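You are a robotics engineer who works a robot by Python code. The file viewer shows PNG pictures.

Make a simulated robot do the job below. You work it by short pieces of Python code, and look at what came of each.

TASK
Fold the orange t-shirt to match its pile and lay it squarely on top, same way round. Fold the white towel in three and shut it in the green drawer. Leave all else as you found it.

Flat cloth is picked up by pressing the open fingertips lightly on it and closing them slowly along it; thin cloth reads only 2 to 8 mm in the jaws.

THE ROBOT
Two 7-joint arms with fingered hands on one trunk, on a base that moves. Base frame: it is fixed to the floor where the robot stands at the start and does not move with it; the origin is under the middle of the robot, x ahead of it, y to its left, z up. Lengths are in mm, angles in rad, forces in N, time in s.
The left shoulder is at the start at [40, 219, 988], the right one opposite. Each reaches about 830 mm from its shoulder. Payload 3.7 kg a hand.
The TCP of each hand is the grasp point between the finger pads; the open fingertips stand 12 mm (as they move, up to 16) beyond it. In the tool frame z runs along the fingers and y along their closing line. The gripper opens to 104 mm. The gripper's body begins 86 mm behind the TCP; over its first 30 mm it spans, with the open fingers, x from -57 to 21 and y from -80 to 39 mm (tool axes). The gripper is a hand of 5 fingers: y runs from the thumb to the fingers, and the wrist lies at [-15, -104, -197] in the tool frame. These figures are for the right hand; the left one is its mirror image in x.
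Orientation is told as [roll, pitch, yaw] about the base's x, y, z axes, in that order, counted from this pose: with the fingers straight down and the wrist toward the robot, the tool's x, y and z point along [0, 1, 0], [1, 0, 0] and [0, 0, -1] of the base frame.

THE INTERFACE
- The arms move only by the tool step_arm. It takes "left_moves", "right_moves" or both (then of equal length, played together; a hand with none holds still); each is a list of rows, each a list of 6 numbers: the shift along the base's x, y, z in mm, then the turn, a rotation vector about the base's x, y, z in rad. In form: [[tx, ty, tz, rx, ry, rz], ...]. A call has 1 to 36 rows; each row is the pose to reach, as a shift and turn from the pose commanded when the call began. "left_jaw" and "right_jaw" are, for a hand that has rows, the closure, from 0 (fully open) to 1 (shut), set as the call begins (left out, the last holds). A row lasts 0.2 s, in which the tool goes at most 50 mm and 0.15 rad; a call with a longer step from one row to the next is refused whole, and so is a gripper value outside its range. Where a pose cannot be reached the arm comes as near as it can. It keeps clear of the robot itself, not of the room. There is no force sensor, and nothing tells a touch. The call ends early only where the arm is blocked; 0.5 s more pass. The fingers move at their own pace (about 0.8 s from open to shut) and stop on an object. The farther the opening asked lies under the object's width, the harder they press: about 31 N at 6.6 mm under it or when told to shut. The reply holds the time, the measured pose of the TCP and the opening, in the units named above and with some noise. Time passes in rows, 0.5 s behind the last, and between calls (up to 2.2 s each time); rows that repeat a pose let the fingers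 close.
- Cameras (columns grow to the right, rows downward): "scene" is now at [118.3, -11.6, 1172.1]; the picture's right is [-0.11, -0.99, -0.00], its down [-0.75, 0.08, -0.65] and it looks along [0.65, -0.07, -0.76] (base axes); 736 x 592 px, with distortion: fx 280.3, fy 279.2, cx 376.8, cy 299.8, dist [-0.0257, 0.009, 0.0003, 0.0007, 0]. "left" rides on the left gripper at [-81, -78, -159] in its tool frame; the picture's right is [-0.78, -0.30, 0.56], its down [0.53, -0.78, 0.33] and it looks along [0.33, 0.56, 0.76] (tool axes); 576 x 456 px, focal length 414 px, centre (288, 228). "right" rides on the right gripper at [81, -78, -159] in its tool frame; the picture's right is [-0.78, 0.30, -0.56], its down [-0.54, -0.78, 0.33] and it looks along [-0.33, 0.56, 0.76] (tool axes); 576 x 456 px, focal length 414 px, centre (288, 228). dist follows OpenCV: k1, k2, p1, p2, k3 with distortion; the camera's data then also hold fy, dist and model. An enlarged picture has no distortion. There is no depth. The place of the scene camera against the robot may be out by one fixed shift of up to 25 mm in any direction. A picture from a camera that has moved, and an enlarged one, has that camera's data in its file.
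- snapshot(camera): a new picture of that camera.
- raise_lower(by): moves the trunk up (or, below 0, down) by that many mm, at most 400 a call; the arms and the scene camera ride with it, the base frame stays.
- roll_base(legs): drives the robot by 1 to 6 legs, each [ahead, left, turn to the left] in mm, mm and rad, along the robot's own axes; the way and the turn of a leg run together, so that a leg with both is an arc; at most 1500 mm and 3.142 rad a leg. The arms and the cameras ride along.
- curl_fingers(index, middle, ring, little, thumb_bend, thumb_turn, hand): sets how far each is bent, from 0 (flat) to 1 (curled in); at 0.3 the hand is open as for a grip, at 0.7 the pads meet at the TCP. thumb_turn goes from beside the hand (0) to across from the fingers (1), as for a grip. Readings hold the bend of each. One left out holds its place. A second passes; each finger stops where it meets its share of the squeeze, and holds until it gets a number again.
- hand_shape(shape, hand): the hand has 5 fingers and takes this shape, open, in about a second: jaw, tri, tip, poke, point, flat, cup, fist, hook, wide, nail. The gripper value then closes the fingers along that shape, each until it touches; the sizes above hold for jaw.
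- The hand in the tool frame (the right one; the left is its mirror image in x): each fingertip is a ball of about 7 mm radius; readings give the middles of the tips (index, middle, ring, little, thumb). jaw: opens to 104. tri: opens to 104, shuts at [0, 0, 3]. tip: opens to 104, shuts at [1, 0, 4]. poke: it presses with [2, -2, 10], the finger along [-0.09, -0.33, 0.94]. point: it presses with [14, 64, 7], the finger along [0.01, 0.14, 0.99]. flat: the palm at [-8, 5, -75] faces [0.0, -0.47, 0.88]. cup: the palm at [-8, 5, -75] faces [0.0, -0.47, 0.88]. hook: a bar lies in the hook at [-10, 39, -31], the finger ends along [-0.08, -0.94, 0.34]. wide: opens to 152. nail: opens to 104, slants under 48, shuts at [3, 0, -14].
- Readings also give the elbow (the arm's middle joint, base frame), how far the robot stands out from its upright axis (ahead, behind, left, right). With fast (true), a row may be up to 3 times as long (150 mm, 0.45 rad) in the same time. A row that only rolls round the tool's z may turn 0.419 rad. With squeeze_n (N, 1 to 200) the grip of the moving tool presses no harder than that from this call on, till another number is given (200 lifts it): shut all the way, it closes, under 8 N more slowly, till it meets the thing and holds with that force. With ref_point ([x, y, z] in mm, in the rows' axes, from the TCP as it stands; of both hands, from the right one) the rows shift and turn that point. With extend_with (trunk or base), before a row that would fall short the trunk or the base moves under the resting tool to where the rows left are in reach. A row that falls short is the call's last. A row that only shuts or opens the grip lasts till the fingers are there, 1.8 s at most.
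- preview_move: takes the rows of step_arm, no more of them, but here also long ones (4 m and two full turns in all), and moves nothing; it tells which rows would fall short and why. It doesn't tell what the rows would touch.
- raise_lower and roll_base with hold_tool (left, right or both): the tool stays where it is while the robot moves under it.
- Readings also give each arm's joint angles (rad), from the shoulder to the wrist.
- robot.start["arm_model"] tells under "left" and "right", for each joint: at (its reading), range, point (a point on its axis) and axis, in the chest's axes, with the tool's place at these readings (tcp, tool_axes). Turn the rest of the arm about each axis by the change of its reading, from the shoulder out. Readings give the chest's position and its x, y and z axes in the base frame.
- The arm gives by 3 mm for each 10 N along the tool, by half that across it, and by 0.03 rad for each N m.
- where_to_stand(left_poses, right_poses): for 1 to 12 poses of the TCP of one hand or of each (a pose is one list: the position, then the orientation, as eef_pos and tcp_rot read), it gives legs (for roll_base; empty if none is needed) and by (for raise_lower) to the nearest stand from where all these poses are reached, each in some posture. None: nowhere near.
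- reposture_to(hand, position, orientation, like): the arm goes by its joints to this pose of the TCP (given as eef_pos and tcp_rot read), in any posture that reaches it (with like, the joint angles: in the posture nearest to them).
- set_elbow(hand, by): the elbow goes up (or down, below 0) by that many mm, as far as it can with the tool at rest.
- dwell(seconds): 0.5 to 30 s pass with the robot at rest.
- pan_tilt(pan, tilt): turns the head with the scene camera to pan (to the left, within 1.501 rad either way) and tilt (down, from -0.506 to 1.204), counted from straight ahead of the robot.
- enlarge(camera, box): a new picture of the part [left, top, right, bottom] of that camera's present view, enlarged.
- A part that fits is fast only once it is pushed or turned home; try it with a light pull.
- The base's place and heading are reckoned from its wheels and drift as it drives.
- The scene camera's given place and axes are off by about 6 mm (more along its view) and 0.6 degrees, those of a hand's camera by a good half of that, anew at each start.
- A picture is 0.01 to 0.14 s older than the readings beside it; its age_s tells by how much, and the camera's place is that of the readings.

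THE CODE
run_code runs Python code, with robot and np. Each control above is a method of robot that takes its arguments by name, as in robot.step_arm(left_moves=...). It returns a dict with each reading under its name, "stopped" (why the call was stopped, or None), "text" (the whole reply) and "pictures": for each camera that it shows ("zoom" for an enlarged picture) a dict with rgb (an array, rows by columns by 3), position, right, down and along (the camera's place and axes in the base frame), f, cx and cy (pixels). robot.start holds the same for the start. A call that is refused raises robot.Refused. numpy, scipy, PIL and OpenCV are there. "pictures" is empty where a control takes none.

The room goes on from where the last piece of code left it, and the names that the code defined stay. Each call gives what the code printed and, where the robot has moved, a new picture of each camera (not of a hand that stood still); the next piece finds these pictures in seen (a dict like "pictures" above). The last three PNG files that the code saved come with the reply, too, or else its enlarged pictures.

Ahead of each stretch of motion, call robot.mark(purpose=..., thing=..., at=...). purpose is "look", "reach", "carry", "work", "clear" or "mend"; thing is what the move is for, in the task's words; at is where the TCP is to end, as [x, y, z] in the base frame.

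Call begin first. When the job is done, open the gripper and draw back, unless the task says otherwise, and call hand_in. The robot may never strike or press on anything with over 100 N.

Request:
begin()

```text
The code runs in /workdir/runs/start0.
time_s: 0.0
left_eef_pos: [445.4, 117.8, 908.0]
left_tcp_rot: [0.0, 0.009, -0.003]
left_finger_gap: 103.7
left_shape: jaw
left_bend: [0.3, 0.3, 0.3, 0.3, 0.3, 0.97]
left_fingertips: [[-4.9, 58.0, 3.4], [10.8, 59.0, 3.9], [28.4, 59.4, 0.2], [42.3, 57.5, -19.2], [-1.3, -58.4, 1.7]]
left_joint angles: [1.475, 0.63, -1.019, 2.114, 1.093, -1.899, 1.234]
left_elbow: [305.9, 392.1, 973.1]
right_eef_pos: [456.9, -296.7, 910.3]
right_tcp_rot: [0.0, 0.009, 0.0]
right_finger_gap: 103.7
right_shape: jaw
right_bend: [0.3, 0.3, 0.3, 0.3, 0.3, 0.97]
right_fingertips: [[6.3, 58.2, 2.8], [-10.8, 58.5, 3.4], [-28.8, 58.7, -0.1], [-42.9, 57.0, -18.8], [0.0, -58.2, 2.5]]
right_joint angles: [-0.283, 2.218, 0.382, 2.063, 1.648, -0.843, 0.88]
right_elbow: [112.9, -468.0, 1172.0]
trunk travel left (down, up): [-225.0, 246.0]
robot x, y, heading: [-2.2, 2.0, -0.002]
stands out: [540.0, 430.0, 470.0, 550.0]
chest position: [0.9, -0.9, 987.5]
chest axes: [[1.0, 0.0, -0.001], [0.0, 1.0, 0.0007], [0.001, -0.0007, 1.0]]
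head pan, tilt: [-0.11, 0.86]
at 0 s; pictures: scene, right, left
```

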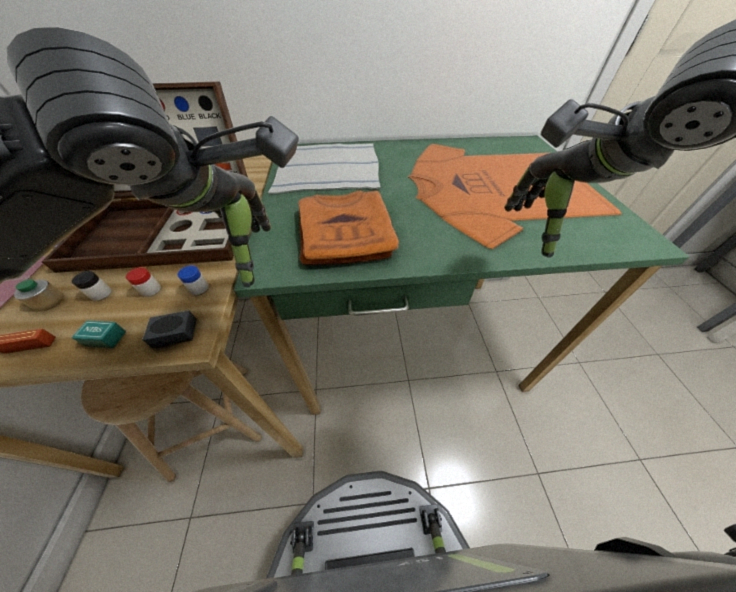

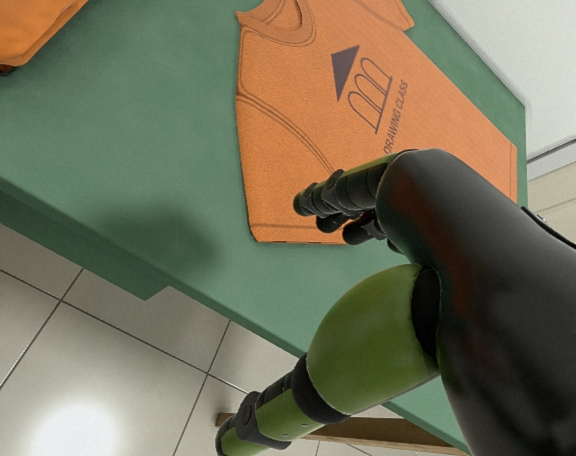

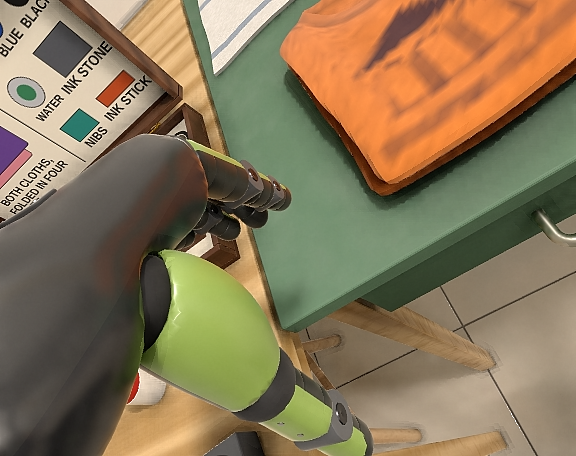

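```python
import numpy as np, json
from PIL import Image
print(robot.start.keys())
for k,v in robot.start['pictures'].items():
    print(k,{a:(b if a!='rgb' else b.shape) for a,b in v.items()})
print(robot.start['arm_model'])
z1=robot.enlarge(camera='scene',box=[250,120,430,280])
z2=robot.enlarge(camera='scene',box=[395,110,640,290])
z3=robot.enlarge(camera='scene',box=[230,230,500,370])
print(z1['text'])
for z in (z1,z2,z3):
    print({a:(b if a!='rgb' else b.shape) for a,b in z['pictures']['zoom'].items()})
```

```text
dict_keys(['stopped', 'text', 'time_s', 'left_eef_pos', 'left_tcp_rot', 'left_finger_gap', 'left_shape', 'left_bend', 'left_fingertips', 'left_joint angles', 'left_elbow', 'right_eef_pos', 'right_tcp_rot', 'right_finger_gap', 'right_shape', 'right_bend', 'right_fingertips', 'right_joint angles', 'right_elbow', 'trunk travel left (down, up)', 'robot x, y, heading', 'stands out', 'chest position', 'chest axes', 'head pan, tilt', 'pictures', 'arm_model'])
scene {'position': array([ 118.3,  -11.6, 1172.1]), 'right': array([-1.103e-01, -9.939e-01, -6.000e-04]), 'down': array([-0.7546,  0.0841, -0.6508]), 'along': array([ 0.6469, -0.0713, -0.7593]), 'f': 280.3, 'cx': 376.8, 'cy': 299.8, 'fy': 279.2, 'dist': array([-0.0257,  0.009 ,  0.0003,  0.0007,  0.    ]), 'model': 'radial', 'age_s': 0.027, 'rgb': (592, 736, 3)}
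right {'position': array([ 380.2, -214.5, 1070.4]), 'right': array([ 0.3014, -0.7761,  0.5539]), 'down': array([-0.779 , -0.5355, -0.3264]), 'along': array([ 0.5499, -0.3331, -0.7659]), 'f': 413.6, 'cx': 288.0, 'cy': 228.0, 'age_s': 0.02, 'rgb': (456, 576, 3)}
left {'position': array([ 368. ,   36. , 1067.3]), 'right': array([-0.3035, -0.7744, -0.5551]), 'down': array([-0.7777,  0.538 , -0.3253]), 'along': array([ 0.5505,  0.333 , -0.7655]), 'f': 413.6, 'cx': 288.0, 'cy': 228.0, 'age_s': 0.046, 'rgb': (456, 576, 3)}
{'left': {'at': [1.47428, 0.63076, -1.01945, 2.11377, 1.09223, -1.89892, 1.23447], 'range': [[-1.15192, 2.96706], [-0.40143, 2.56563], [-2.56563, 2.56563], [0.03491, 2.51327], [-2.86234, 2.86234], [-2.00713, 2.00713], [-3.00197, 3.00197]], 'point': [[39.0, 151.3, 0.5], [39.0, 219.8, 0.5], [115.5, 275.9, -6.9], [305.0, 393.1, -14.6], [329.7, 312.4, 30.7], [340.8, 134.5, 119.5], [373.5, 134.4, 75.3]], 'axis': [[0.0, -1.0, 0.0007], [0.0954, 0.0007, 0.9954], [-0.8039, -0.5897, 0.0775], [0.2262, -0.4237, -0.8771], [-0.0556, 0.8934, -0.4459], [-0.759, -0.3279, -0.5625], [-0.5962, 0.0029, 0.8028]], 'slides': [False, False, False, False, False, False, False], 'tcp': [443.8, 119.0, -78.5], 'tool_axes': [[0.0035, 1.0, -0.001], [1.0, -0.0035, -0.007], [-0.007, -0.001, -1.0]]}, 'right': {'at': [-0.28292, 2.21866, 0.38275, 2.06368, 1.64742, -0.84369, 0.87912], 'range': [[-1.15192, 2.96706], [-0.40143, 2.56563], [-2.56563, 2.56563], [0.03491, 2.51327], [-2.86234, 2.86234], [-2.00713, 2.00713], [-3.00197, 3.00197]], 'point': [[39.0, -149.9, 0.7], [39.0, -218.5, 0.8], [55.0, -294.3, 56.0], [111.8, -466.8, 185.4], [196.9, -424.7, 172.4], [351.9, -310.1, 122.6], [384.7, -310.2, 78.5]], 'axis': [[0.0, -1.0, 0.0007], [-0.9605, 0.0002, 0.2783], [0.1679, -0.797, 0.5801], [-0.1528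, 0.5603, 0.814], [0.7785, 0.5756, -0.2501], [0.6186, -0.6367, 0.4603], [0.5964, -0.0007, -0.8027]], 'slides': [False, False, False, False, False, False, False], 'tcp': [455.0, -295.3, -75.4], 'tool_axes': [[-0.0008, 1.0, -0.0015], [1.0, 0.0008, -0.0067], [-0.0067, -0.0015, -1.0]]}}
3.61 times; it has an f, cx and cy of its own
{'position': array([ 118.3,  -11.6, 1172.1]), 'right': array([-1.103e-01, -9.939e-01, -6.000e-04]), 'down': array([-0.7546,  0.0841, -0.6508]), 'along': array([ 0.6469, -0.0713, -0.7593]), 'f': 1011.3, 'cx': 503.3, 'cy': 660.4, 'age_s': 0.027, 'rgb': (589, 736, 3)}
{'position': array([ 118.3,  -11.6, 1172.1]), 'right': array([-1.103e-01, -9.939e-01, -6.000e-04]), 'down': array([-0.7546,  0.0841, -0.6508]), 'along': array([ 0.6469, -0.0713, -0.7593]), 'f': 827.1, 'cx': -53.8, 'cy': 595.2, 'age_s': 0.027, 'rgb': (589, 736, 3)}
{'position': array([ 118.3,  -11.6, 1172.1]), 'right': array([-1.103e-01, -9.939e-01, -6.000e-04]), 'down': array([-0.7546,  0.0841, -0.6508]), 'along': array([ 0.6469, -0.0713, -0.7593]), 'f': 758.5, 'cx': 400.7, 'cy': 293.8, 'age_s': 0.027, 'rgb': (589, 736, 3)}
at 0 s; pictures: 002_zoom.png, 003_zoom.png, 004_zoom.png
```

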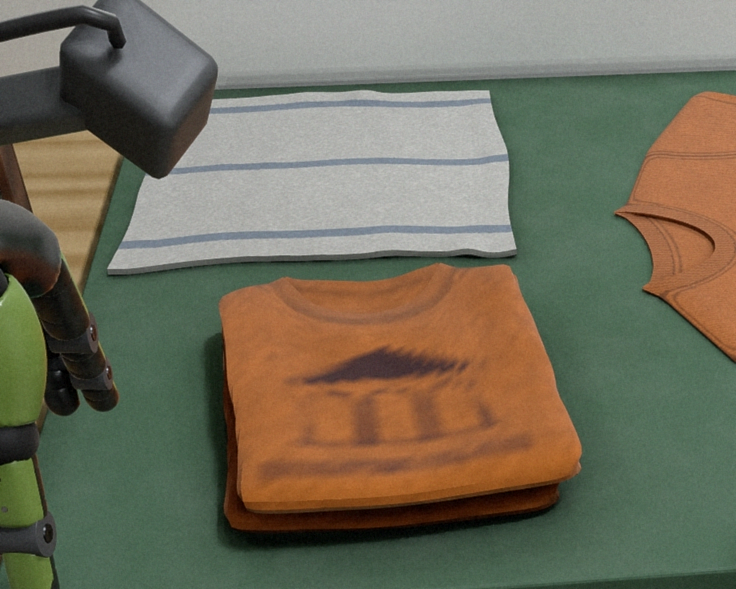

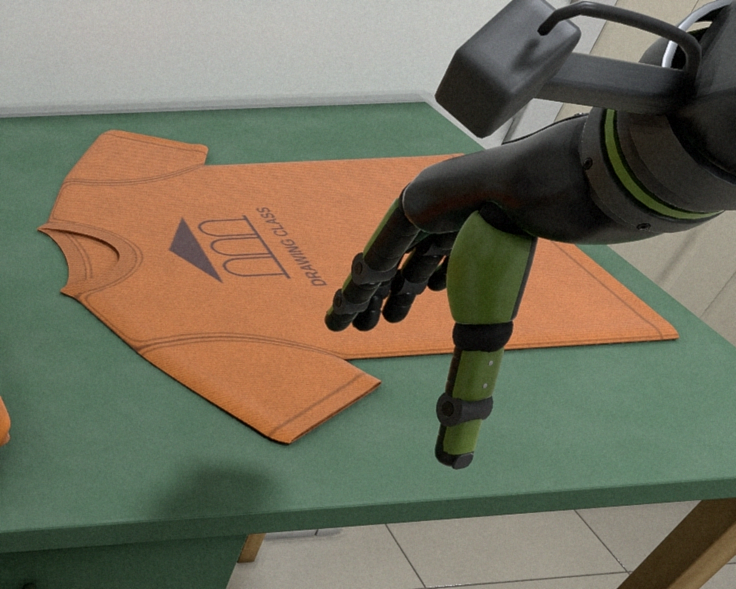

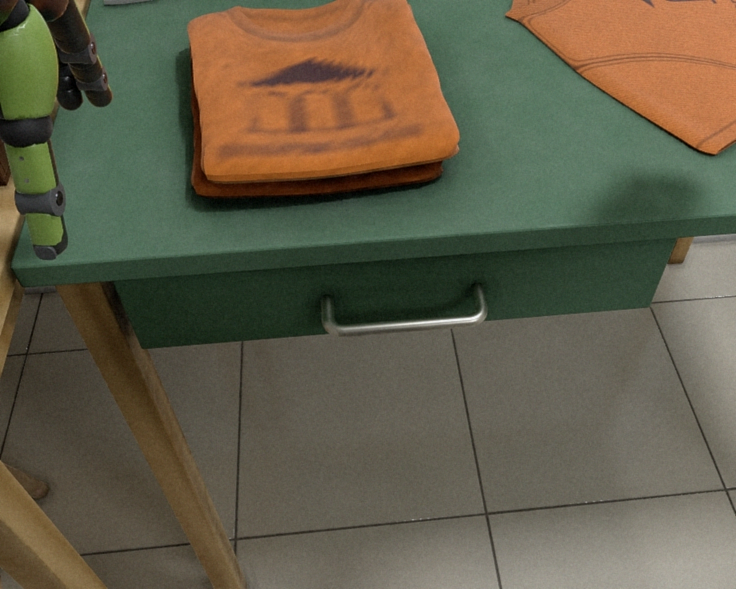

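```python
import cv2
def ray(p,u,v):
    f=p['f']; fy=p.get('fy',f)
    if 'dist' in p and p['dist'] is not None:
        K=np.array([[f,0,p['cx']],[0,fy,p['cy']],[0,0,1]])
        x,y=cv2.undistortPoints(np.array([[[u,v]]],float),K,np.array(p['dist'],float))[0,0]
    else:
        x=(u-p['cx'])/f; y=(v-p['cy'])/fy
    d=x*np.array(p['right'])+y*np.array(p['down'])+np.array(p['along'])
    return np.array(p['position'],float),d/np.linalg.norm(d)
def onz(p,u,v,z):
    o,d=ray(p,u,v); return o+d*(z-o[2])/d[2]
def tri(obs):
    A=np.zeros((3,3));b=np.zeros(3);rs=[]
    for p,u,v in obs:
        o,d=ray(p,u,v);M=np.eye(3)-np.outer(d,d);A+=M;b+=M@o;rs.append((o,M))
    x=np.linalg.solve(A,b)
    return x.round(1),[round(np.linalg.norm(M@(x-o)),1) for o,M in rs]
def proj(p,P):
    P=np.atleast_2d(np.array(P,float))-np.array(p['position'])
    x=P@p['right'];y=P@p['down'];z=P@p['along']
    x=x/z;y=y/z
    if 'dist' in p and p['dist'] is not None:
        k1,k2,p1,p2,k3=p['dist'];r2=x*x+y*y
        s=1+k1*r2+k2*r2*r2+k3*r2**3
        x,y=x*s+2*p1*x*y+p2*(r2+2*x*x),y*s+p1*(r2+2*y*y)+2*p2*x*y
    return np.stack([x*p['f']+p['cx'],y*p.get('fy',p['f'])+p['cy']],1)
def ortho(p,z,xr,yr,s=1.0,grid=50,name=None):
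    # top view: x up, y left
    xs=np.arange(xr[1],xr[0],-1/s);ys=np.arange(yr[1],yr[0],-1/s)
    X,Y=np.meshgrid(xs,ys,indexing='ij')
    P=np.stack([X.ravel(),Y.ravel(),np.full(X.size,z)],1)
    uv=proj(p,P).astype(np.float32)
    im=cv2.remap(np.ascontiguousarray(p['rgb']),uv[:,0].reshape(X.shape),uv[:,1].reshape(X.shape),cv2.INTER_CUBIC)
    if grid:
        ov=im.copy()
        for x in np.arange(np.ceil(xr[0]/grid)*grid,xr[1],grid):
            r=int(round((xr[1]-x)*s));cv2.line(ov,(0,r),(im.shape[1],r),(255,255,255),1)
        for y in np.arange(np.ceil(yr[0]/grid)*grid,yr[1],grid):
            c=int(round((yr[1]-y)*s));cv2.line(ov,(c,0),(c,im.shape[0]),(255,255,255),1)
        im=cv2.addWeighted(ov,0.3,im,0.7,0)
        for x in np.arange(np.ceil(xr[0]/grid)*grid,xr[1],grid):
            r=int(round((xr[1]-x)*s));cv2.putText(im,str(int(x)),(2,r-2),0,0.4,(255,255,0),1)
        for y in np.arange(np.ceil(yr[0]/grid)*grid,yr[1],grid):
            c=int(round((yr[1]-y)*s));cv2.putText(im,str(int(y)),(c+2,12),0,0.4,(255,255,0),1)
    if name: Image.fromarray(im).save(name)
    return im
def up(p,name,k=2,box=None):
    im=p['rgb']
    if box: im=im[box[1]:box[3],box[0]:box[2]]
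    Image.fromarray(im).resize((int(im.shape[1]*k),int(im.shape[0]*k)),Image.LANCZOS).save(name)
S0=robot.start['pictures']
Z1,Z2,Z3=[z['pictures']['zoom'] for z in (z1,z2,z3)]
print('sleeve corner',tri([(Z2,288,444),(S0['right'],257,241)]))
print('collar near',tri([(Z2,60,292),(S0['right'],236,13)]))
print('logo apex',tri([(Z2,169,249),(S0['right'],331,55)]))
print('logo',tri([(Z2,222,282),(S0['right'],338,101)]))
print('logo',tri([(Z2,182,216),(S0['right'],360,45)]))
print('towel corner',tri([(Z1,108,272),(S0['left'],216,74)]))
print('pile corner',tri([(Z1,243,506),(S0['left'],386,183)]))
print('table corner',tri([(Z3,12,266),(S0['left'],281,326)]))
print('handle base',tri([(Z3,326,299),(S0['left'],541,214)]))
up(S0['left'],'l.png');up(S0['right'],'r.png');up(S0['scene'],'s.png')
```

```text
sleeve corner (array([ 555.2, -310.9,  790.7]), [np.float64(4.5), np.float64(4.5)])
collar near (array([ 794.3, -192.8,  777.4]), [np.float64(6.7), np.float64(6.7)])
logo apex (array([ 845.7, -308. ,  784.9]), [np.float64(7.4), np.float64(7.4)])
logo (array([ 776.3, -335.9,  789.5]), [np.float64(6.2), np.float64(6.2)])
logo (array([ 913.1, -341. ,  783.1]), [np.float64(7.6), np.float64(7.6)])
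towel corner (array([624. , 124.1, 909.7]), [np.float64(11.0), np.float64(11.0)])
pile corner (array([508.8,  65.9, 848.3]), [np.float64(7.2), np.float64(7.2)])
table corner (array([492.3, 202.8, 792. ]), [np.float64(9.0), np.float64(9.0)])
handle base (array([475.9,  -2.8, 757.8]), [np.float64(6.5), np.float64(6.5)])
at 0 s; pictures: l.png, r.png, s.png
```

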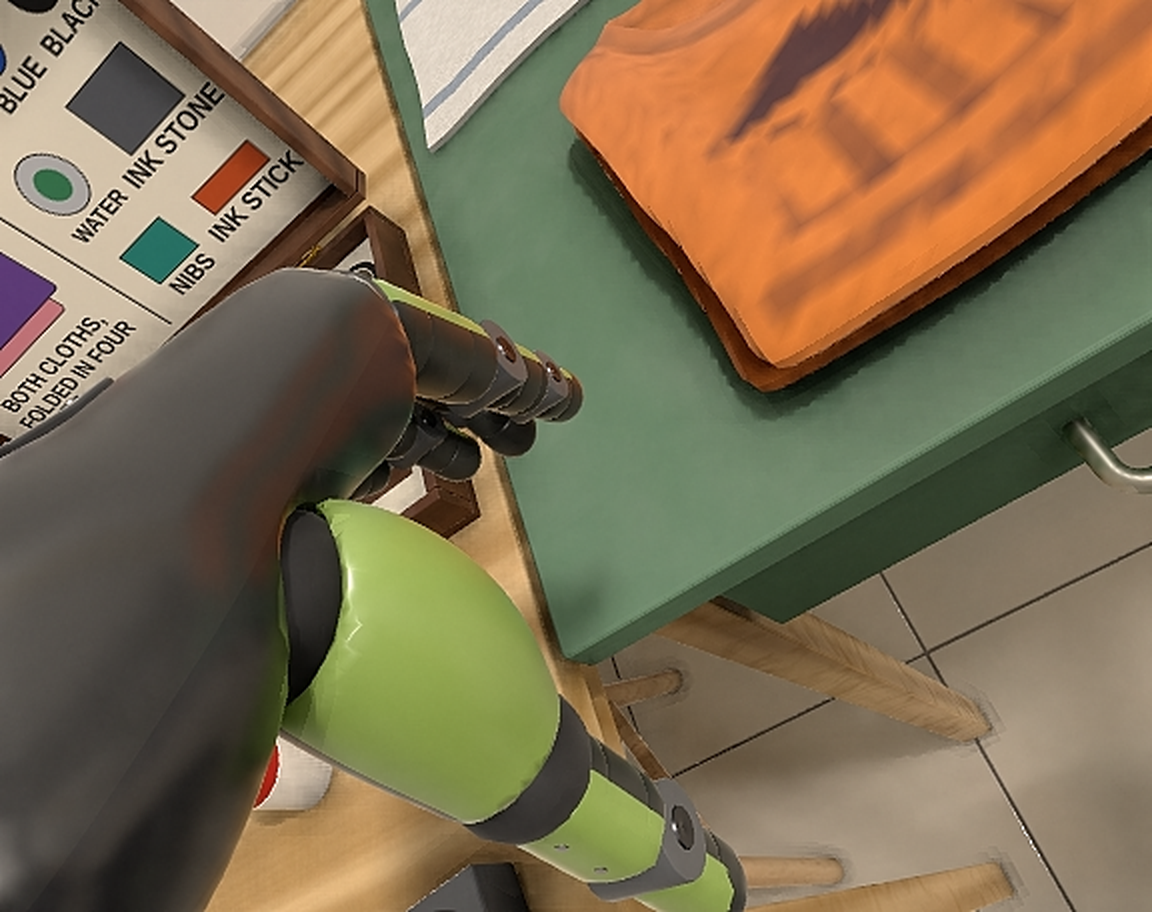

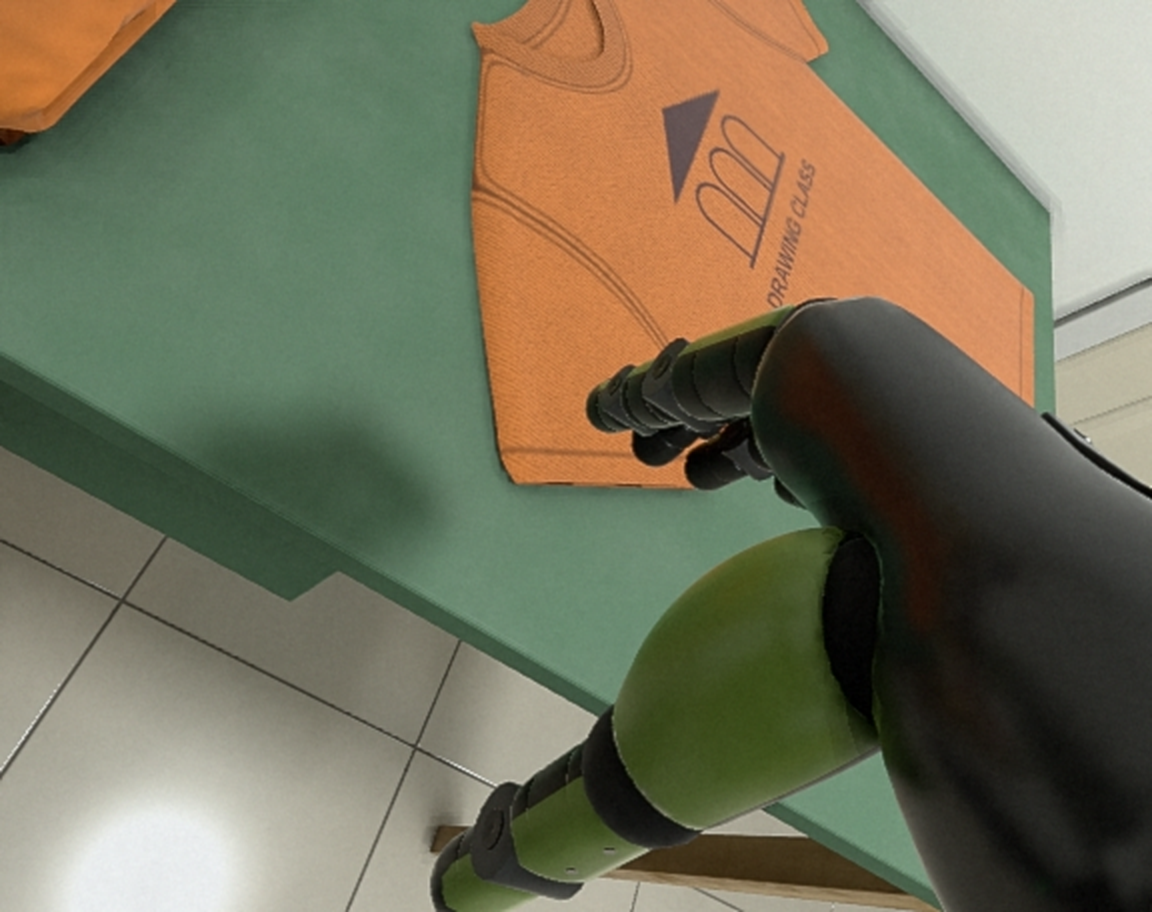

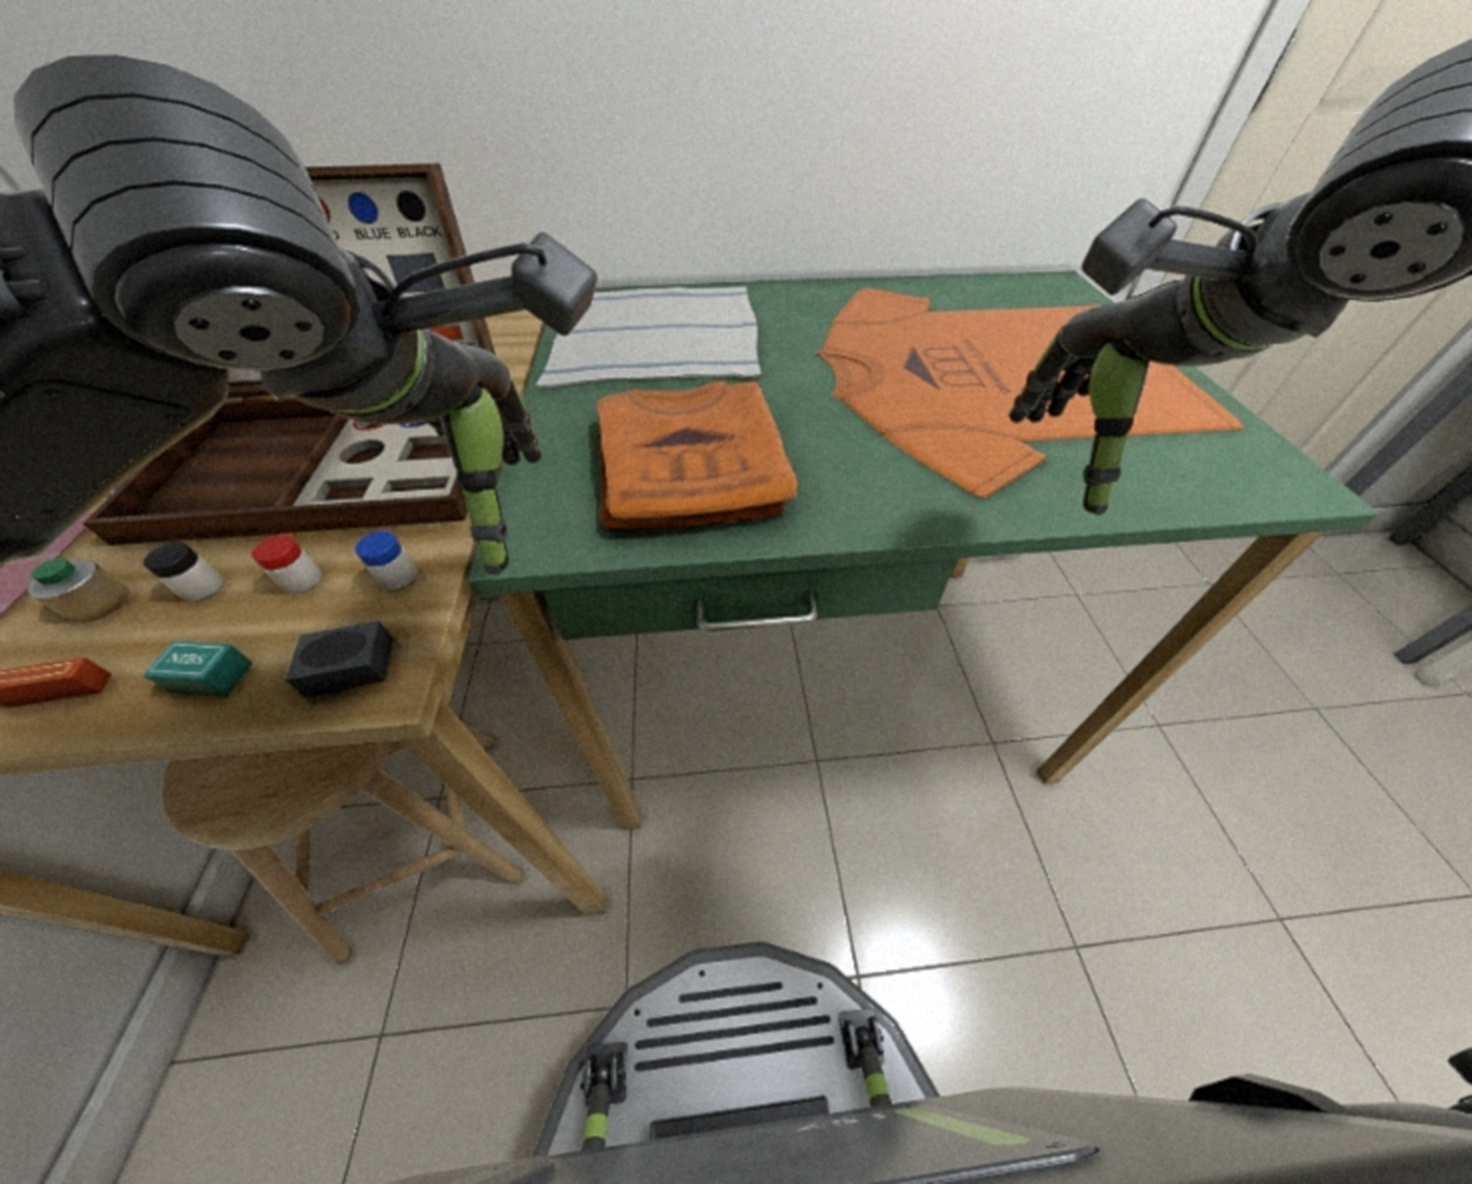

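```python
from scipy.spatial.transform import Rotation as Rot
R0=np.array([[0,1,0],[1,0,0],[0,0,-1.]]).T
def Rtool(rpy): return Rot.from_euler('xyz',rpy).as_matrix()@R0
def tips(r,h):
    return np.array(r[h+'_eef_pos'])+np.array(r[h+'_fingertips'])@Rtool(r[h+'_tcp_rot']).T
def zoom(cam,box):
    return robot.enlarge(camera=cam,box=box)['pictures']['zoom']
ZL=zoom('scene',[190,190,320,294]);ZR=zoom('scene',[480,170,610,274])
def mark_pts(p,P,name,k=1):
    im=np.ascontiguousarray(p['rgb']).copy()
    if k!=1: im=cv2.resize(im,None,fx=k,fy=k,interpolation=cv2.INTER_CUBIC)
    for i,(u,v) in enumerate(proj(p,P)):
        cv2.circle(im,(int(round(u*k)),int(round(v*k))),3,(255,0,0),-1);cv2.putText(im,str(i),(int(u*k)+5,int(v*k)),0,0.45,(255,255,0),1)
    Image.fromarray(im).save(name)
mark_pts(ZL,tips(robot.start,'left'),'a.png');mark_pts(ZR,tips(robot.start,'right'),'b.png')
print(proj(ZL,tips(robot.start,'left')),proj(ZR,tips(robot.start,'right')))
print(proj(S0['left'],tips(robot.start,'left'))*2,proj(S0['right'],tips(robot.start,'right'))*2)
```

```text
[[470.35601177 250.2799858 ]
 [415.18433118 253.26250825]
 [347.72330979 245.56411255]
 [269.56253623 193.16517706]
 [384.88352555 538.61491795]] [[184.82627765 245.00949493]
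 [236.6707681  242.81054537]
 [296.58122306 228.71967716]
 [370.43995006 172.5747779 ]
 [401.33792661 486.14682469]]
[[539.63522858 415.97      ]
 [496.99598819 444.94839204]
 [442.27419327 472.92795671]
 [357.68184323 482.93770289]
 [683.65139025 873.54081927]] [[609.27793628 415.19627121]
 [655.02699517 448.99576417]
 [710.25449499 478.45182443]
 [793.55883997 489.23865527]
 [471.58141619 878.22334498]]
at 0 s; pictures: a.png, b.png
```

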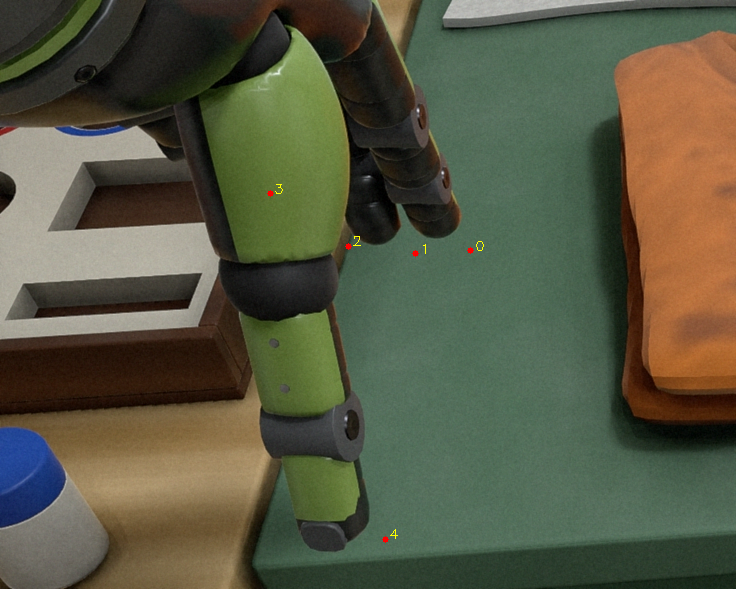

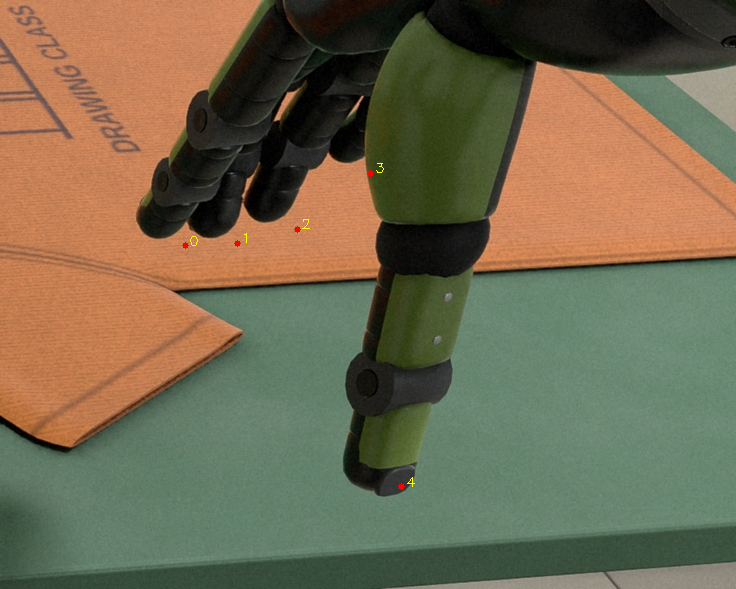

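```python
from scipy.optimize import least_squares
def adj(p,t,w):
    q=dict(p);R=Rot.from_rotvec(w).as_matrix()
    q['position']=np.array(p['position'])+t
    for k in('right','down','along'):q[k]=R@np.array(p[k])
    return q
TL=tips(robot.start,'left');TR=tips(robot.start,'right')
L0,RR0,SC0=S0['left'],S0['right'],S0['scene']
fing=[(ZL,'s',TL[0],'l',436,213),(ZL,'s',TL[1],'l',375,220),(ZL,'s',TL[4],'l',337,515),
(ZR,'s',TR[0],'r',160,215),(ZR,'s',TR[1],'r',214,214),(ZR,'s',TR[2],'r',268,199),(ZR,'s',TR[3],'r',348,143),(ZR,'s',TR[4],'r',372,466),
(L0,'l',TL[0],'l',279,198.5),(L0,'l',TL[1],'l',256,215),(L0,'l',TL[2],'l',228.5,228),
(RR0,'r',TR[0],'r',306,203),(RR0,'r',TR[1],'r',328,221),(RR0,'r',TR[2],'r',355,233)]
# (dz over table or None, obs)
pts=[(3,[(Z2,'s',288,443),(RR0,'r',257,241.5)]),
(4,[(Z2,'s',60,292),(RR0,'r',236,12)]),
(4,[(Z2,'s',169,249),(RR0,'r',331,54.5)]),
(4,[(Z2,'s',222,282),(RR0,'r',338,101.5)]),
(4,[(Z2,'s',182,216),(RR0,'r',359.5,45.5)]),
(4,[(Z2,'s',290,277),(RR0,'r',376,133.5)]),
(4,[(Z2,'s',245,216),(RR0,'r',392,76)]),
(4,[(Z2,'s',138,351),(RR0,'r',236,94)]),
(3,[(Z2,'s',207,147),(RR0,'r',414.5,25)]),
(0,[(Z2,'s',424,101),(RR0,'r',525,106)]),
(3,[(Z1,'s',108,270),(L0,'l',214,74)]),
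(0,[(ZL,'s',254,567),(L0,'l',281,327)]),
(None,[(Z3,'s',326,299),(L0,'l',537,215)]),
(None,[(Z3,'s',143,347),(L0,'l',392,311)]),
(None,[(Z3,'s',651,306),(RR0,'r',145,300)]),
(None,[(Z1,'s',243,503),(L0,'l',386,181)]),
(None,[(Z1,'s',302,382),(L0,'l',365,69)]),
(-1,[(Z3,'s',236,540),(L0,'l',463,326)]),
(-1,[(Z3,'s',487,513),]),
]
pts=[p for p in pts if len(p[1])>1]
def unpack(x):
    return {'s':(x[0:3],x[3:6]),'l':(x[6:9]+x[18:21],x[9:12]),'r':(x[12:15]+x[21:24],x[15:18])},{'l':x[18:21],'r':x[21:24]},x[24],x[25:].reshape(-1,3)
def res(x):
    c,h,zt,P=unpack(x);r=[]
    for p,k,X,hh,u,v in fing:
        e=(proj(adj(p,*c[k]),X+h[hh])[0]-[u,v]);d=np.linalg.norm(X-p['position'])
        r+=list(e/p['f']*d/1.2)
    for (dz,ob),X in zip(pts,P):
        for p,k,u,v in ob:
            r+=list((proj(adj(p,*c[k]),X)[0]-[u,v])/1.5)
        if dz==-1:r.append(X[2]/2)
        elif dz is not None:r.append((X[2]-zt-dz)/1.5)
    r+=list(x[0:3]/14)+list(x[3:6]/0.007)+list(x[6:9]/2.5)+list(x[9:12]/0.005)+list(x[12:15]/2.5)+list(x[15:18]/0.005)+list(x[18:24]/2.5)
    return np.array(r)
x0=np.concatenate([np.zeros(24),[780],np.concatenate([tri([(p,u,v) for p,k,u,v in ob])[0] for dz,ob in pts])])
sol=least_squares(res,x0,loss='soft_l1',x_scale='jac')
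np.set_printoptions(suppress=True,precision=3,linewidth=150)
c,h,zt,P=unpack(sol.x);print(c,h,zt);print(P.round(1));print(res(sol.x).round(1))
J=sol.jac;print('sd zt',np.sqrt(np.linalg.inv(J.T@J)[24,24]))
CS=c['s']
ortho(adj(SC0,*CS),zt+2,(400,1200),(-1050,350),s=1,name='o.png');
```

```text
{'s': (array([ 1.483, -8.081, -1.831]), array([-0.002,  0.018, -0.002])), 'l': (array([ 0.235,  5.272, -2.424]), array([ 0.006, -0.003,  0.006])), 'r': (array([-2.079, -0.13 , -0.307]), array([-0.002,  0.005, -0.001]))} {'l': array([ 0.468, -0.239, -0.073]), 'r': array([-0.518,  0.469, -0.048])} 776.1553340533707
[[ 555.2 -319.2  779.4]
 [ 774.3 -196.   779.8]
 [ 834.9 -311.4  780.2]
 [ 773.6 -342.4  780.1]
 [ 895.9 -342.5  780.2]
 [ 775.  -405.5  780.3]
 [ 891.9 -404.7  780.2]
 [ 678.6 -240.3  780.1]
 [1053.1 -418.8  779.1]
 [1162.  -728.6  776.2]
 [ 841.9  189.8  779.2]
 [ 496.2  207.9  776.1]
 [ 496.7   -4.7  712.2]
 [ 499.   145.8  668.4]
 [ 499.9 -279.7  662.8]
 [ 535.8   70.1  812. ]
 [ 630.8   39.3  818.9]
 [ 607.3  182.1    0.1]]
[-1.5  1.3 -0.1  0.2  0.5 -1.   0.1  0.4 -0.4  0.1  1.6  0.3 -0.1  0.1 -0.1 -1.1 -0.3  0.3  0.3 -0.5  0.1  0.1 -0.4 -0.2 -0.1 -0.7  0.2  0.7  0.1
  0.4  0.2 -0.4  0.2  0.4 -0.5 -0.6 -0.  -0.3 -0.   0.2  0.2 -0.1  0.   0.   0.  -0.  -0.1 -0.   0.1  0.4  0.3 -0.5  0.  -0.2  0.1  0.3  0.2  0.1
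 -0.3 -0.4 -0.1  0.9  0.  -0.1 -0.2 -0.   0.2 -0.   0.2 -0.  -0.2 -0.2 -0.  -0.1 -0.1 -0.1  0.3  0.   0.1  0.2 -0.4 -0.2  0.  -0.2 -0.1  0.8 -0.1
 -0.  -0.3  0.2  0.2 -0.3  0.2 -0.  -0.3  0.2 -0.5 -0.2  0.2  0.6  0.2 -0.1 -0.2  0.2  0.5 -0.4 -0.3  1.   0.3  0.3 -0.6 -0.2  0.1  0.1 -0.6 -0.1
 -0.3  2.6 -0.2 -0.1  2.2 -0.9  1.2 -0.6  1.2 -0.6 -0.2 -0.1 -0.4  0.9 -0.3  0.2 -0.1 -0.  -0.2  0.2 -0. ]
sd zt 3.5791559152879806
at 0 s; pictures: o.png
```

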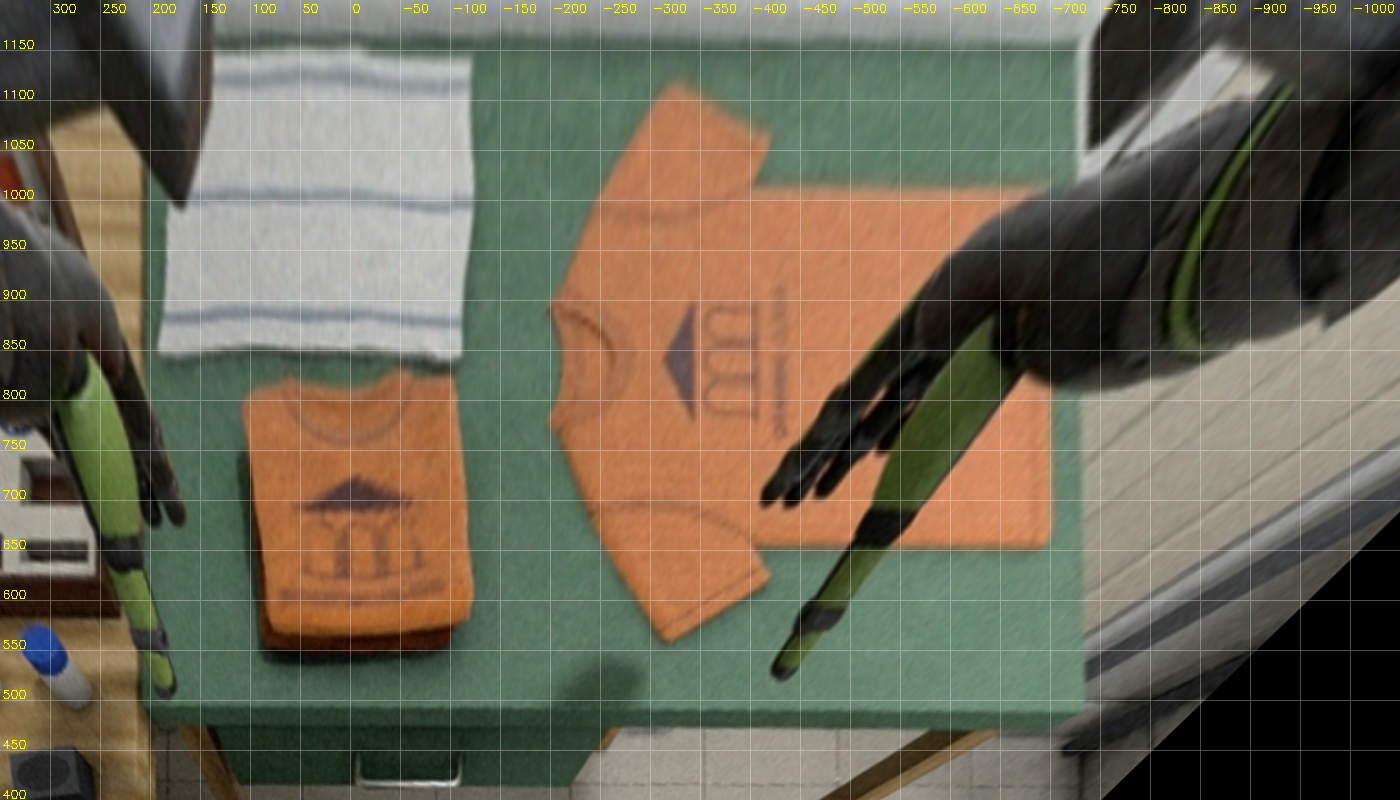

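```python
A1=zoom('left',[270,0,576,230]);A2=zoom('scene',[285,180,410,280]);A3=zoom('right',[200,0,340,110])
```

```text
at 0 s; pictures: 007_zoom.png, 008_zoom.png, 009_zoom.png
```

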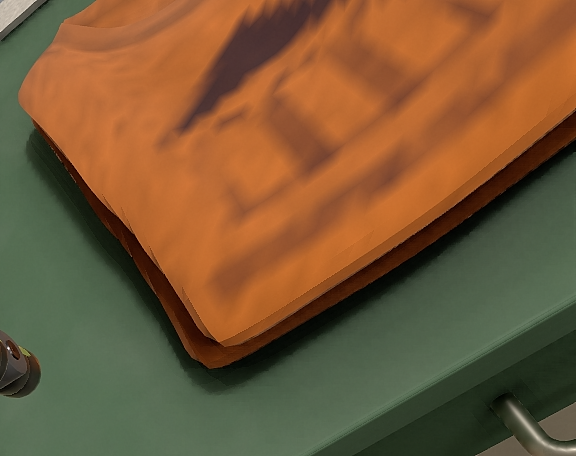

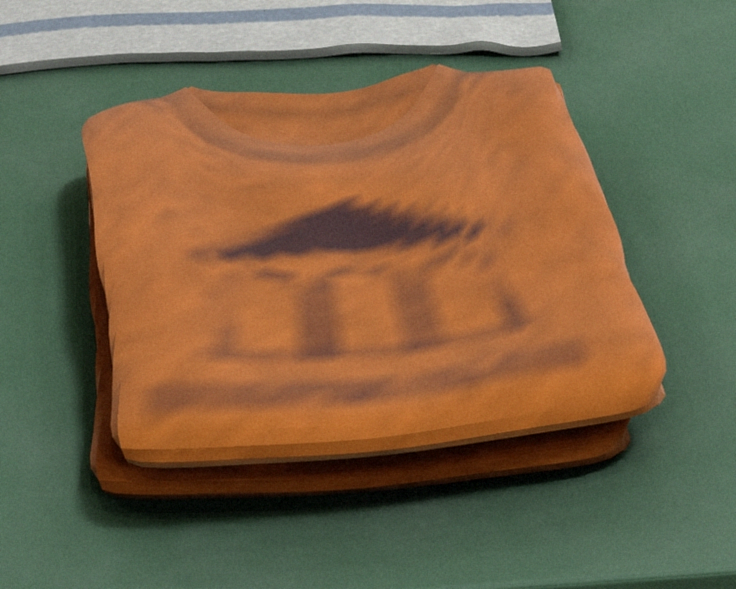

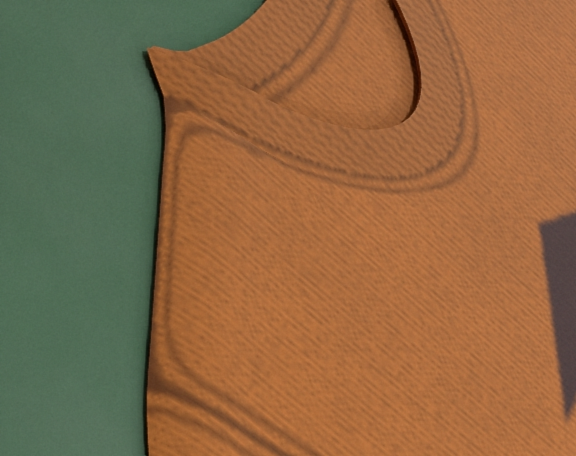

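```python
A4=zoom('right',[230,180,370,290]);A5=zoom('right',[0,0,120,95])
Image.fromarray(A4['rgb']).save('a.png');Image.fromarray(A5['rgb']).save('b.png')
ortho(adj(A2,*CS),816,(480,850),(-180,180),s=2.2,name='o.png');
for u,v in [(378,472),(275,560),(465,545),(300,510),(440,505)]:
    print([onz(adj(SC0,*CS),u,v,z).round() for z in (150,250,300)])
for u,v in [(297,455),(314,413),(524,391),(170,479)]:
    print('leg',onz(adj(SC0,*CS),u,v,0).round())
print('wood corner',[onz(adj(SC0,*CS),213,362,z).round() for z in (720,750,776)])
```

```text
[array([256., -42., 150.]), array([243., -40., 250.]), array([236., -39., 300.])]
[array([ 81., 257., 150.]), array([ 85., 230., 250.]), array([ 87., 217., 300.])]
[array([  54., -260.,  150.]), array([  61., -237.,  250.]), array([  64., -225.,  300.])]
[array([184., 197., 150.]), array([178., 175., 250.]), array([175., 165., 300.])]
[array([ 151., -215.,  150.]), array([ 148., -195.,  250.]), array([ 146., -186.,  300.])]
leg [364. 249.   0.]
leg [512. 190.   0.]
leg [ 504. -703.    0.]
leg [333. 697.   0.]
wood corner [array([379., 242., 720.]), array([361., 224., 750.]), array([346., 209., 776.])]
at 0 s; pictures: a.png, b.png, o.png
```

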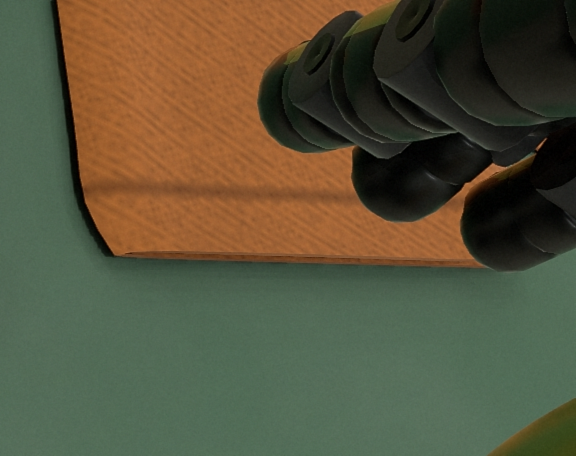

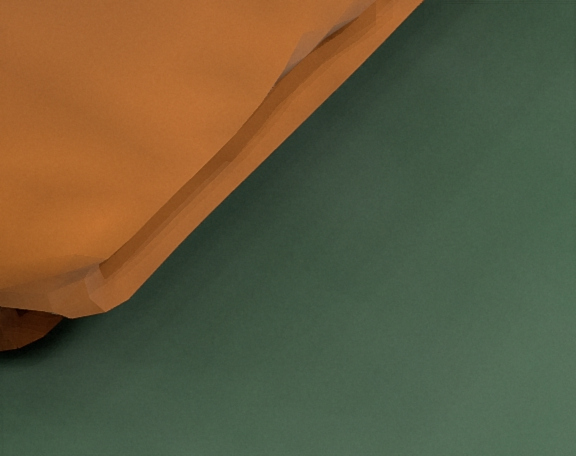

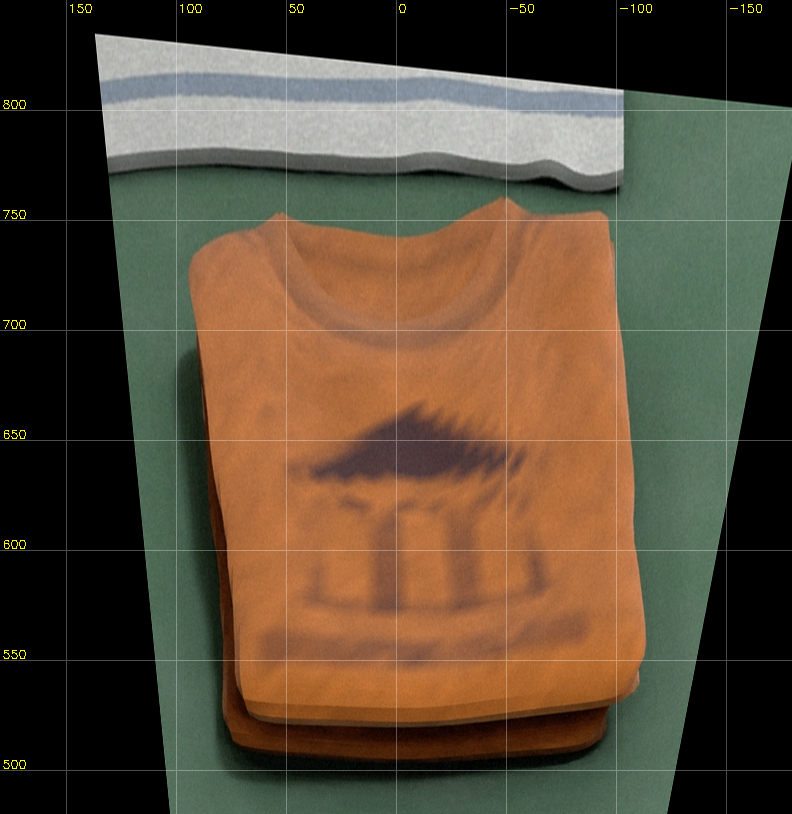

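```python
print('dark stand',onz(adj(SC0,*CS),700,328,0).round(),onz(adj(SC0,*CS),698,268,0).round())
for by in (0,):
    r=robot.where_to_stand(left_poses=[[928,-235,790,0,0,0],[950,-235,1190,0,-0.7,0],[620,-235,790,0,0,0],[985,-320,790,0,0,0]],
                       right_poses=[[1000,-680,790,0,0,0],[950,-680,1260,0,-0.7,0],[620,-680,870,0,0,0],[890,-680,790,0,0,0]])
    print(r['text'])
# camera corrections kept in the camera's own axes
def camR(p): return np.array([p['right'],p['down'],p['along']]).T
CAL={'scene':(CS[0],camR(SC0).T@CS[1]),
     'left':(camR(L0).T@c['l'][0],camR(L0).T@c['l'][1]),
     'right':(camR(RR0).T@c['r'][0],camR(RR0).T@c['r'][1])}
def cal(p,cam):
    t,w=CAL[cam];R=camR(p)
    return adj(p,t if cam=='scene' else R@t,R@w)
ST={'r':robot.start}
CMD={}
def sync(r,hands=('left','right')):
    ST['r']=r
    for h in hands: CMD[h]=(np.array(r[h+'_eef_pos'],float),Rot.from_euler('xyz',r[h+'_tcp_rot']))
sync(robot.start)
def show(r):
    print('t',r.get('time_s'),'stopped',r.get('stopped'),'base',r.get('robot x, y, heading'),'chest',r.get('chest position'))
    for h in('left','right'):
        print(' ',h,r[h+'_eef_pos'],r[h+'_tcp_rot'],'err',(np.array(r[h+'_eef_pos'])-CMD[h][0]).round(1),'gap',r[h+'_finger_gap'],'elbow',r[h+'_elbow'],'tipz',tips(r,h)[:,2].round(1))
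def rows_for(h,poses):
    p0,q0=CMD[h];out=[]
    for P in poses:
        q=Rot.from_euler('xyz',P[3:6])
        out.append([float(v) for v in list(np.array(P[:3])-p0)+list((q*q0.inv()).as_rotvec())])
    return out
def cur(h): return np.concatenate([CMD[h][0],CMD[h][1].as_euler('xyz')])
def play(L=None,R=None,lj=None,rj=None,prev=False,quiet=False,**kw):
    a=dict(kw)
    if L is not None:a['left_moves']=rows_for('left',L)
    if R is not None:a['right_moves']=rows_for('right',R)
    if prev:
        r=robot.preview_move(**{k:v for k,v in a.items() if k.endswith('moves')});print(r['text']);return r
    if lj is not None:a['left_jaw']=lj
    if rj is not None:a['right_jaw']=rj
    r=robot.step_arm(**a);ST['r']=r
    for h,Pp in(('left',L),('right',R)):
        if Pp is not None:
            CMD[h]=(np.array(Pp[-1][:3],float),Rot.from_euler('xyz',Pp[-1][3:6]))
    if not quiet or r['stopped']:show(r)
    if r['stopped']:
        print(r['text']);sync(r,[h for h,Pp in(('left',L),('right',R)) if Pp is not None]);raise RuntimeError('stopped')
    return r
from scipy.interpolate import PchipInterpolator
def path(wl=None,wr=None,v=40,w=0.12,start=None,ease=True,n=None):
    # waypoints (x,y,z,roll,pitch,yaw), same count for both hands; smooth rows from the commanded pose
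    W={}
    for i,(h,wp) in enumerate((('left',wl),('right',wr))):
        if wp is not None:
            s=cur(h) if start is None else start[i]
            W[h]=np.array([list(s)]+[list(p)+[0]*(6-len(p)) for p in wp],float)
    def cost(A): 
        d=np.diff(A,axis=0);return np.maximum(np.linalg.norm(d[:,:3],axis=1)/v,np.linalg.norm(d[:,3:],axis=1)/w)
    t=np.concatenate([[0],np.cumsum(np.max([cost(A) for A in W.values()],axis=0)+1e-3)])
    tt=np.linspace(0,t[-1],600);D={h:PchipInterpolator(t,A)(tt) for h,A in W.items()}
    s=np.concatenate([[0],np.cumsum(np.max([cost(A) for A in D.values()],axis=0))])
    N=n or int(np.ceil(s[-1]+(1.2 if ease else 0)))
    wts=np.ones(N)
    if ease and N>=3:wts[0]=0.5;wts[-1]=0.35
    ss=np.cumsum(wts)/wts.sum()*s[-1]
    out={h:np.array([np.interp(ss,s,A[:,k]) for k in range(6)]).T for h,A in D.items()}
    return out.get('left'),out.get('right')
```

```text
dark stand [  715. -1749.     0.] [ 1119. -2115.     0.]
legs: [[375.0, -225.0, 0.0]]
by: 100.0
at 0 s; pictures: scene
```

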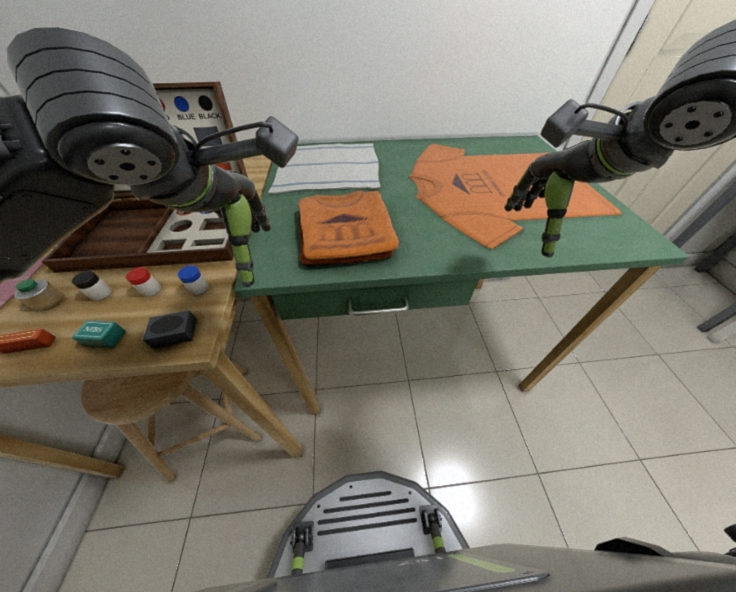

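```python
robot.mark(purpose='reach',thing='orange t-shirt',at=[928,-235,790])
r=robot.raise_lower(by=90)
r=robot.roll_base(legs=[[310,-425,0]])
sync(r);show(r);print(r['text'])
```

```text
t 5.1 stopped None base [314.5, -419.3, 0.01] chest [316.5, -419.0, 1076.3]
  left [759.7, -297.6, 997.3] [0.002, 0.011, 0.003] err [0. 0. 0.] gap 103.7 elbow [618.0, -24.2, 1061.9] tipz [ 993.3  992.8  996.5 1016.   996.2]
  right [774.5, -711.8, 999.6] [0.002, 0.011, 0.009] err [0. 0. 0.] gap 103.7 elbow [430.9, -883.9, 1262.0] tipz [ 996.2  995.5  999.  1017.7  997.7]
time_s: 5.1
left_eef_pos: [759.7, -297.6, 997.3]
left_tcp_rot: [0.002, 0.011, 0.003]
left_finger_gap: 103.7
left_shape: jaw
left_bend: [0.3, 0.3, 0.3, 0.3, 0.3, 0.97]
left_fingertips: [[-4.9, 58.0, 3.4], [10.8, 59.0, 3.9], [28.4, 59.4, 0.2], [42.3, 57.5, -19.2], [-1.3, -58.4, 1.7]]
left_joint angles: [1.477, 0.628, -1.019, 2.112, 1.096, -1.902, 1.236]
left_elbow: [618.0, -24.2, 1061.9]
right_eef_pos: [774.5, -711.8, 999.6]
right_tcp_rot: [0.002, 0.011, 0.009]
right_finger_gap: 103.7
right_shape: jaw
right_bend: [0.3, 0.3, 0.3, 0.3, 0.3, 0.97]
right_fingertips: [[6.3, 58.2, 2.8], [-10.8, 58.5, 3.4], [-28.8, 58.7, -0.1], [-42.9, 57.0, -18.8], [0.0, -58.2, 2.5]]
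right_joint angles: [-0.281, 2.22, 0.382, 2.061, 1.653, -0.845, 0.874]
right_elbow: [430.9, -883.9, 1262.0]
trunk travel left (down, up): [-314.0, 157.0]
robot x, y, heading: [314.5, -419.3, 0.01]
stands out: [540.0, 390.0, 460.0, 550.0]
chest position: [316.5, -419.0, 1076.3]
chest axes: [[1.0, 0.0072, -0.0015], [-0.0072, 1.0, 0.0012], [0.0015, -0.0012, 1.0]]
head pan, tilt: [-0.11, 0.86]
at 5 s; pictures: scene, right, left
```

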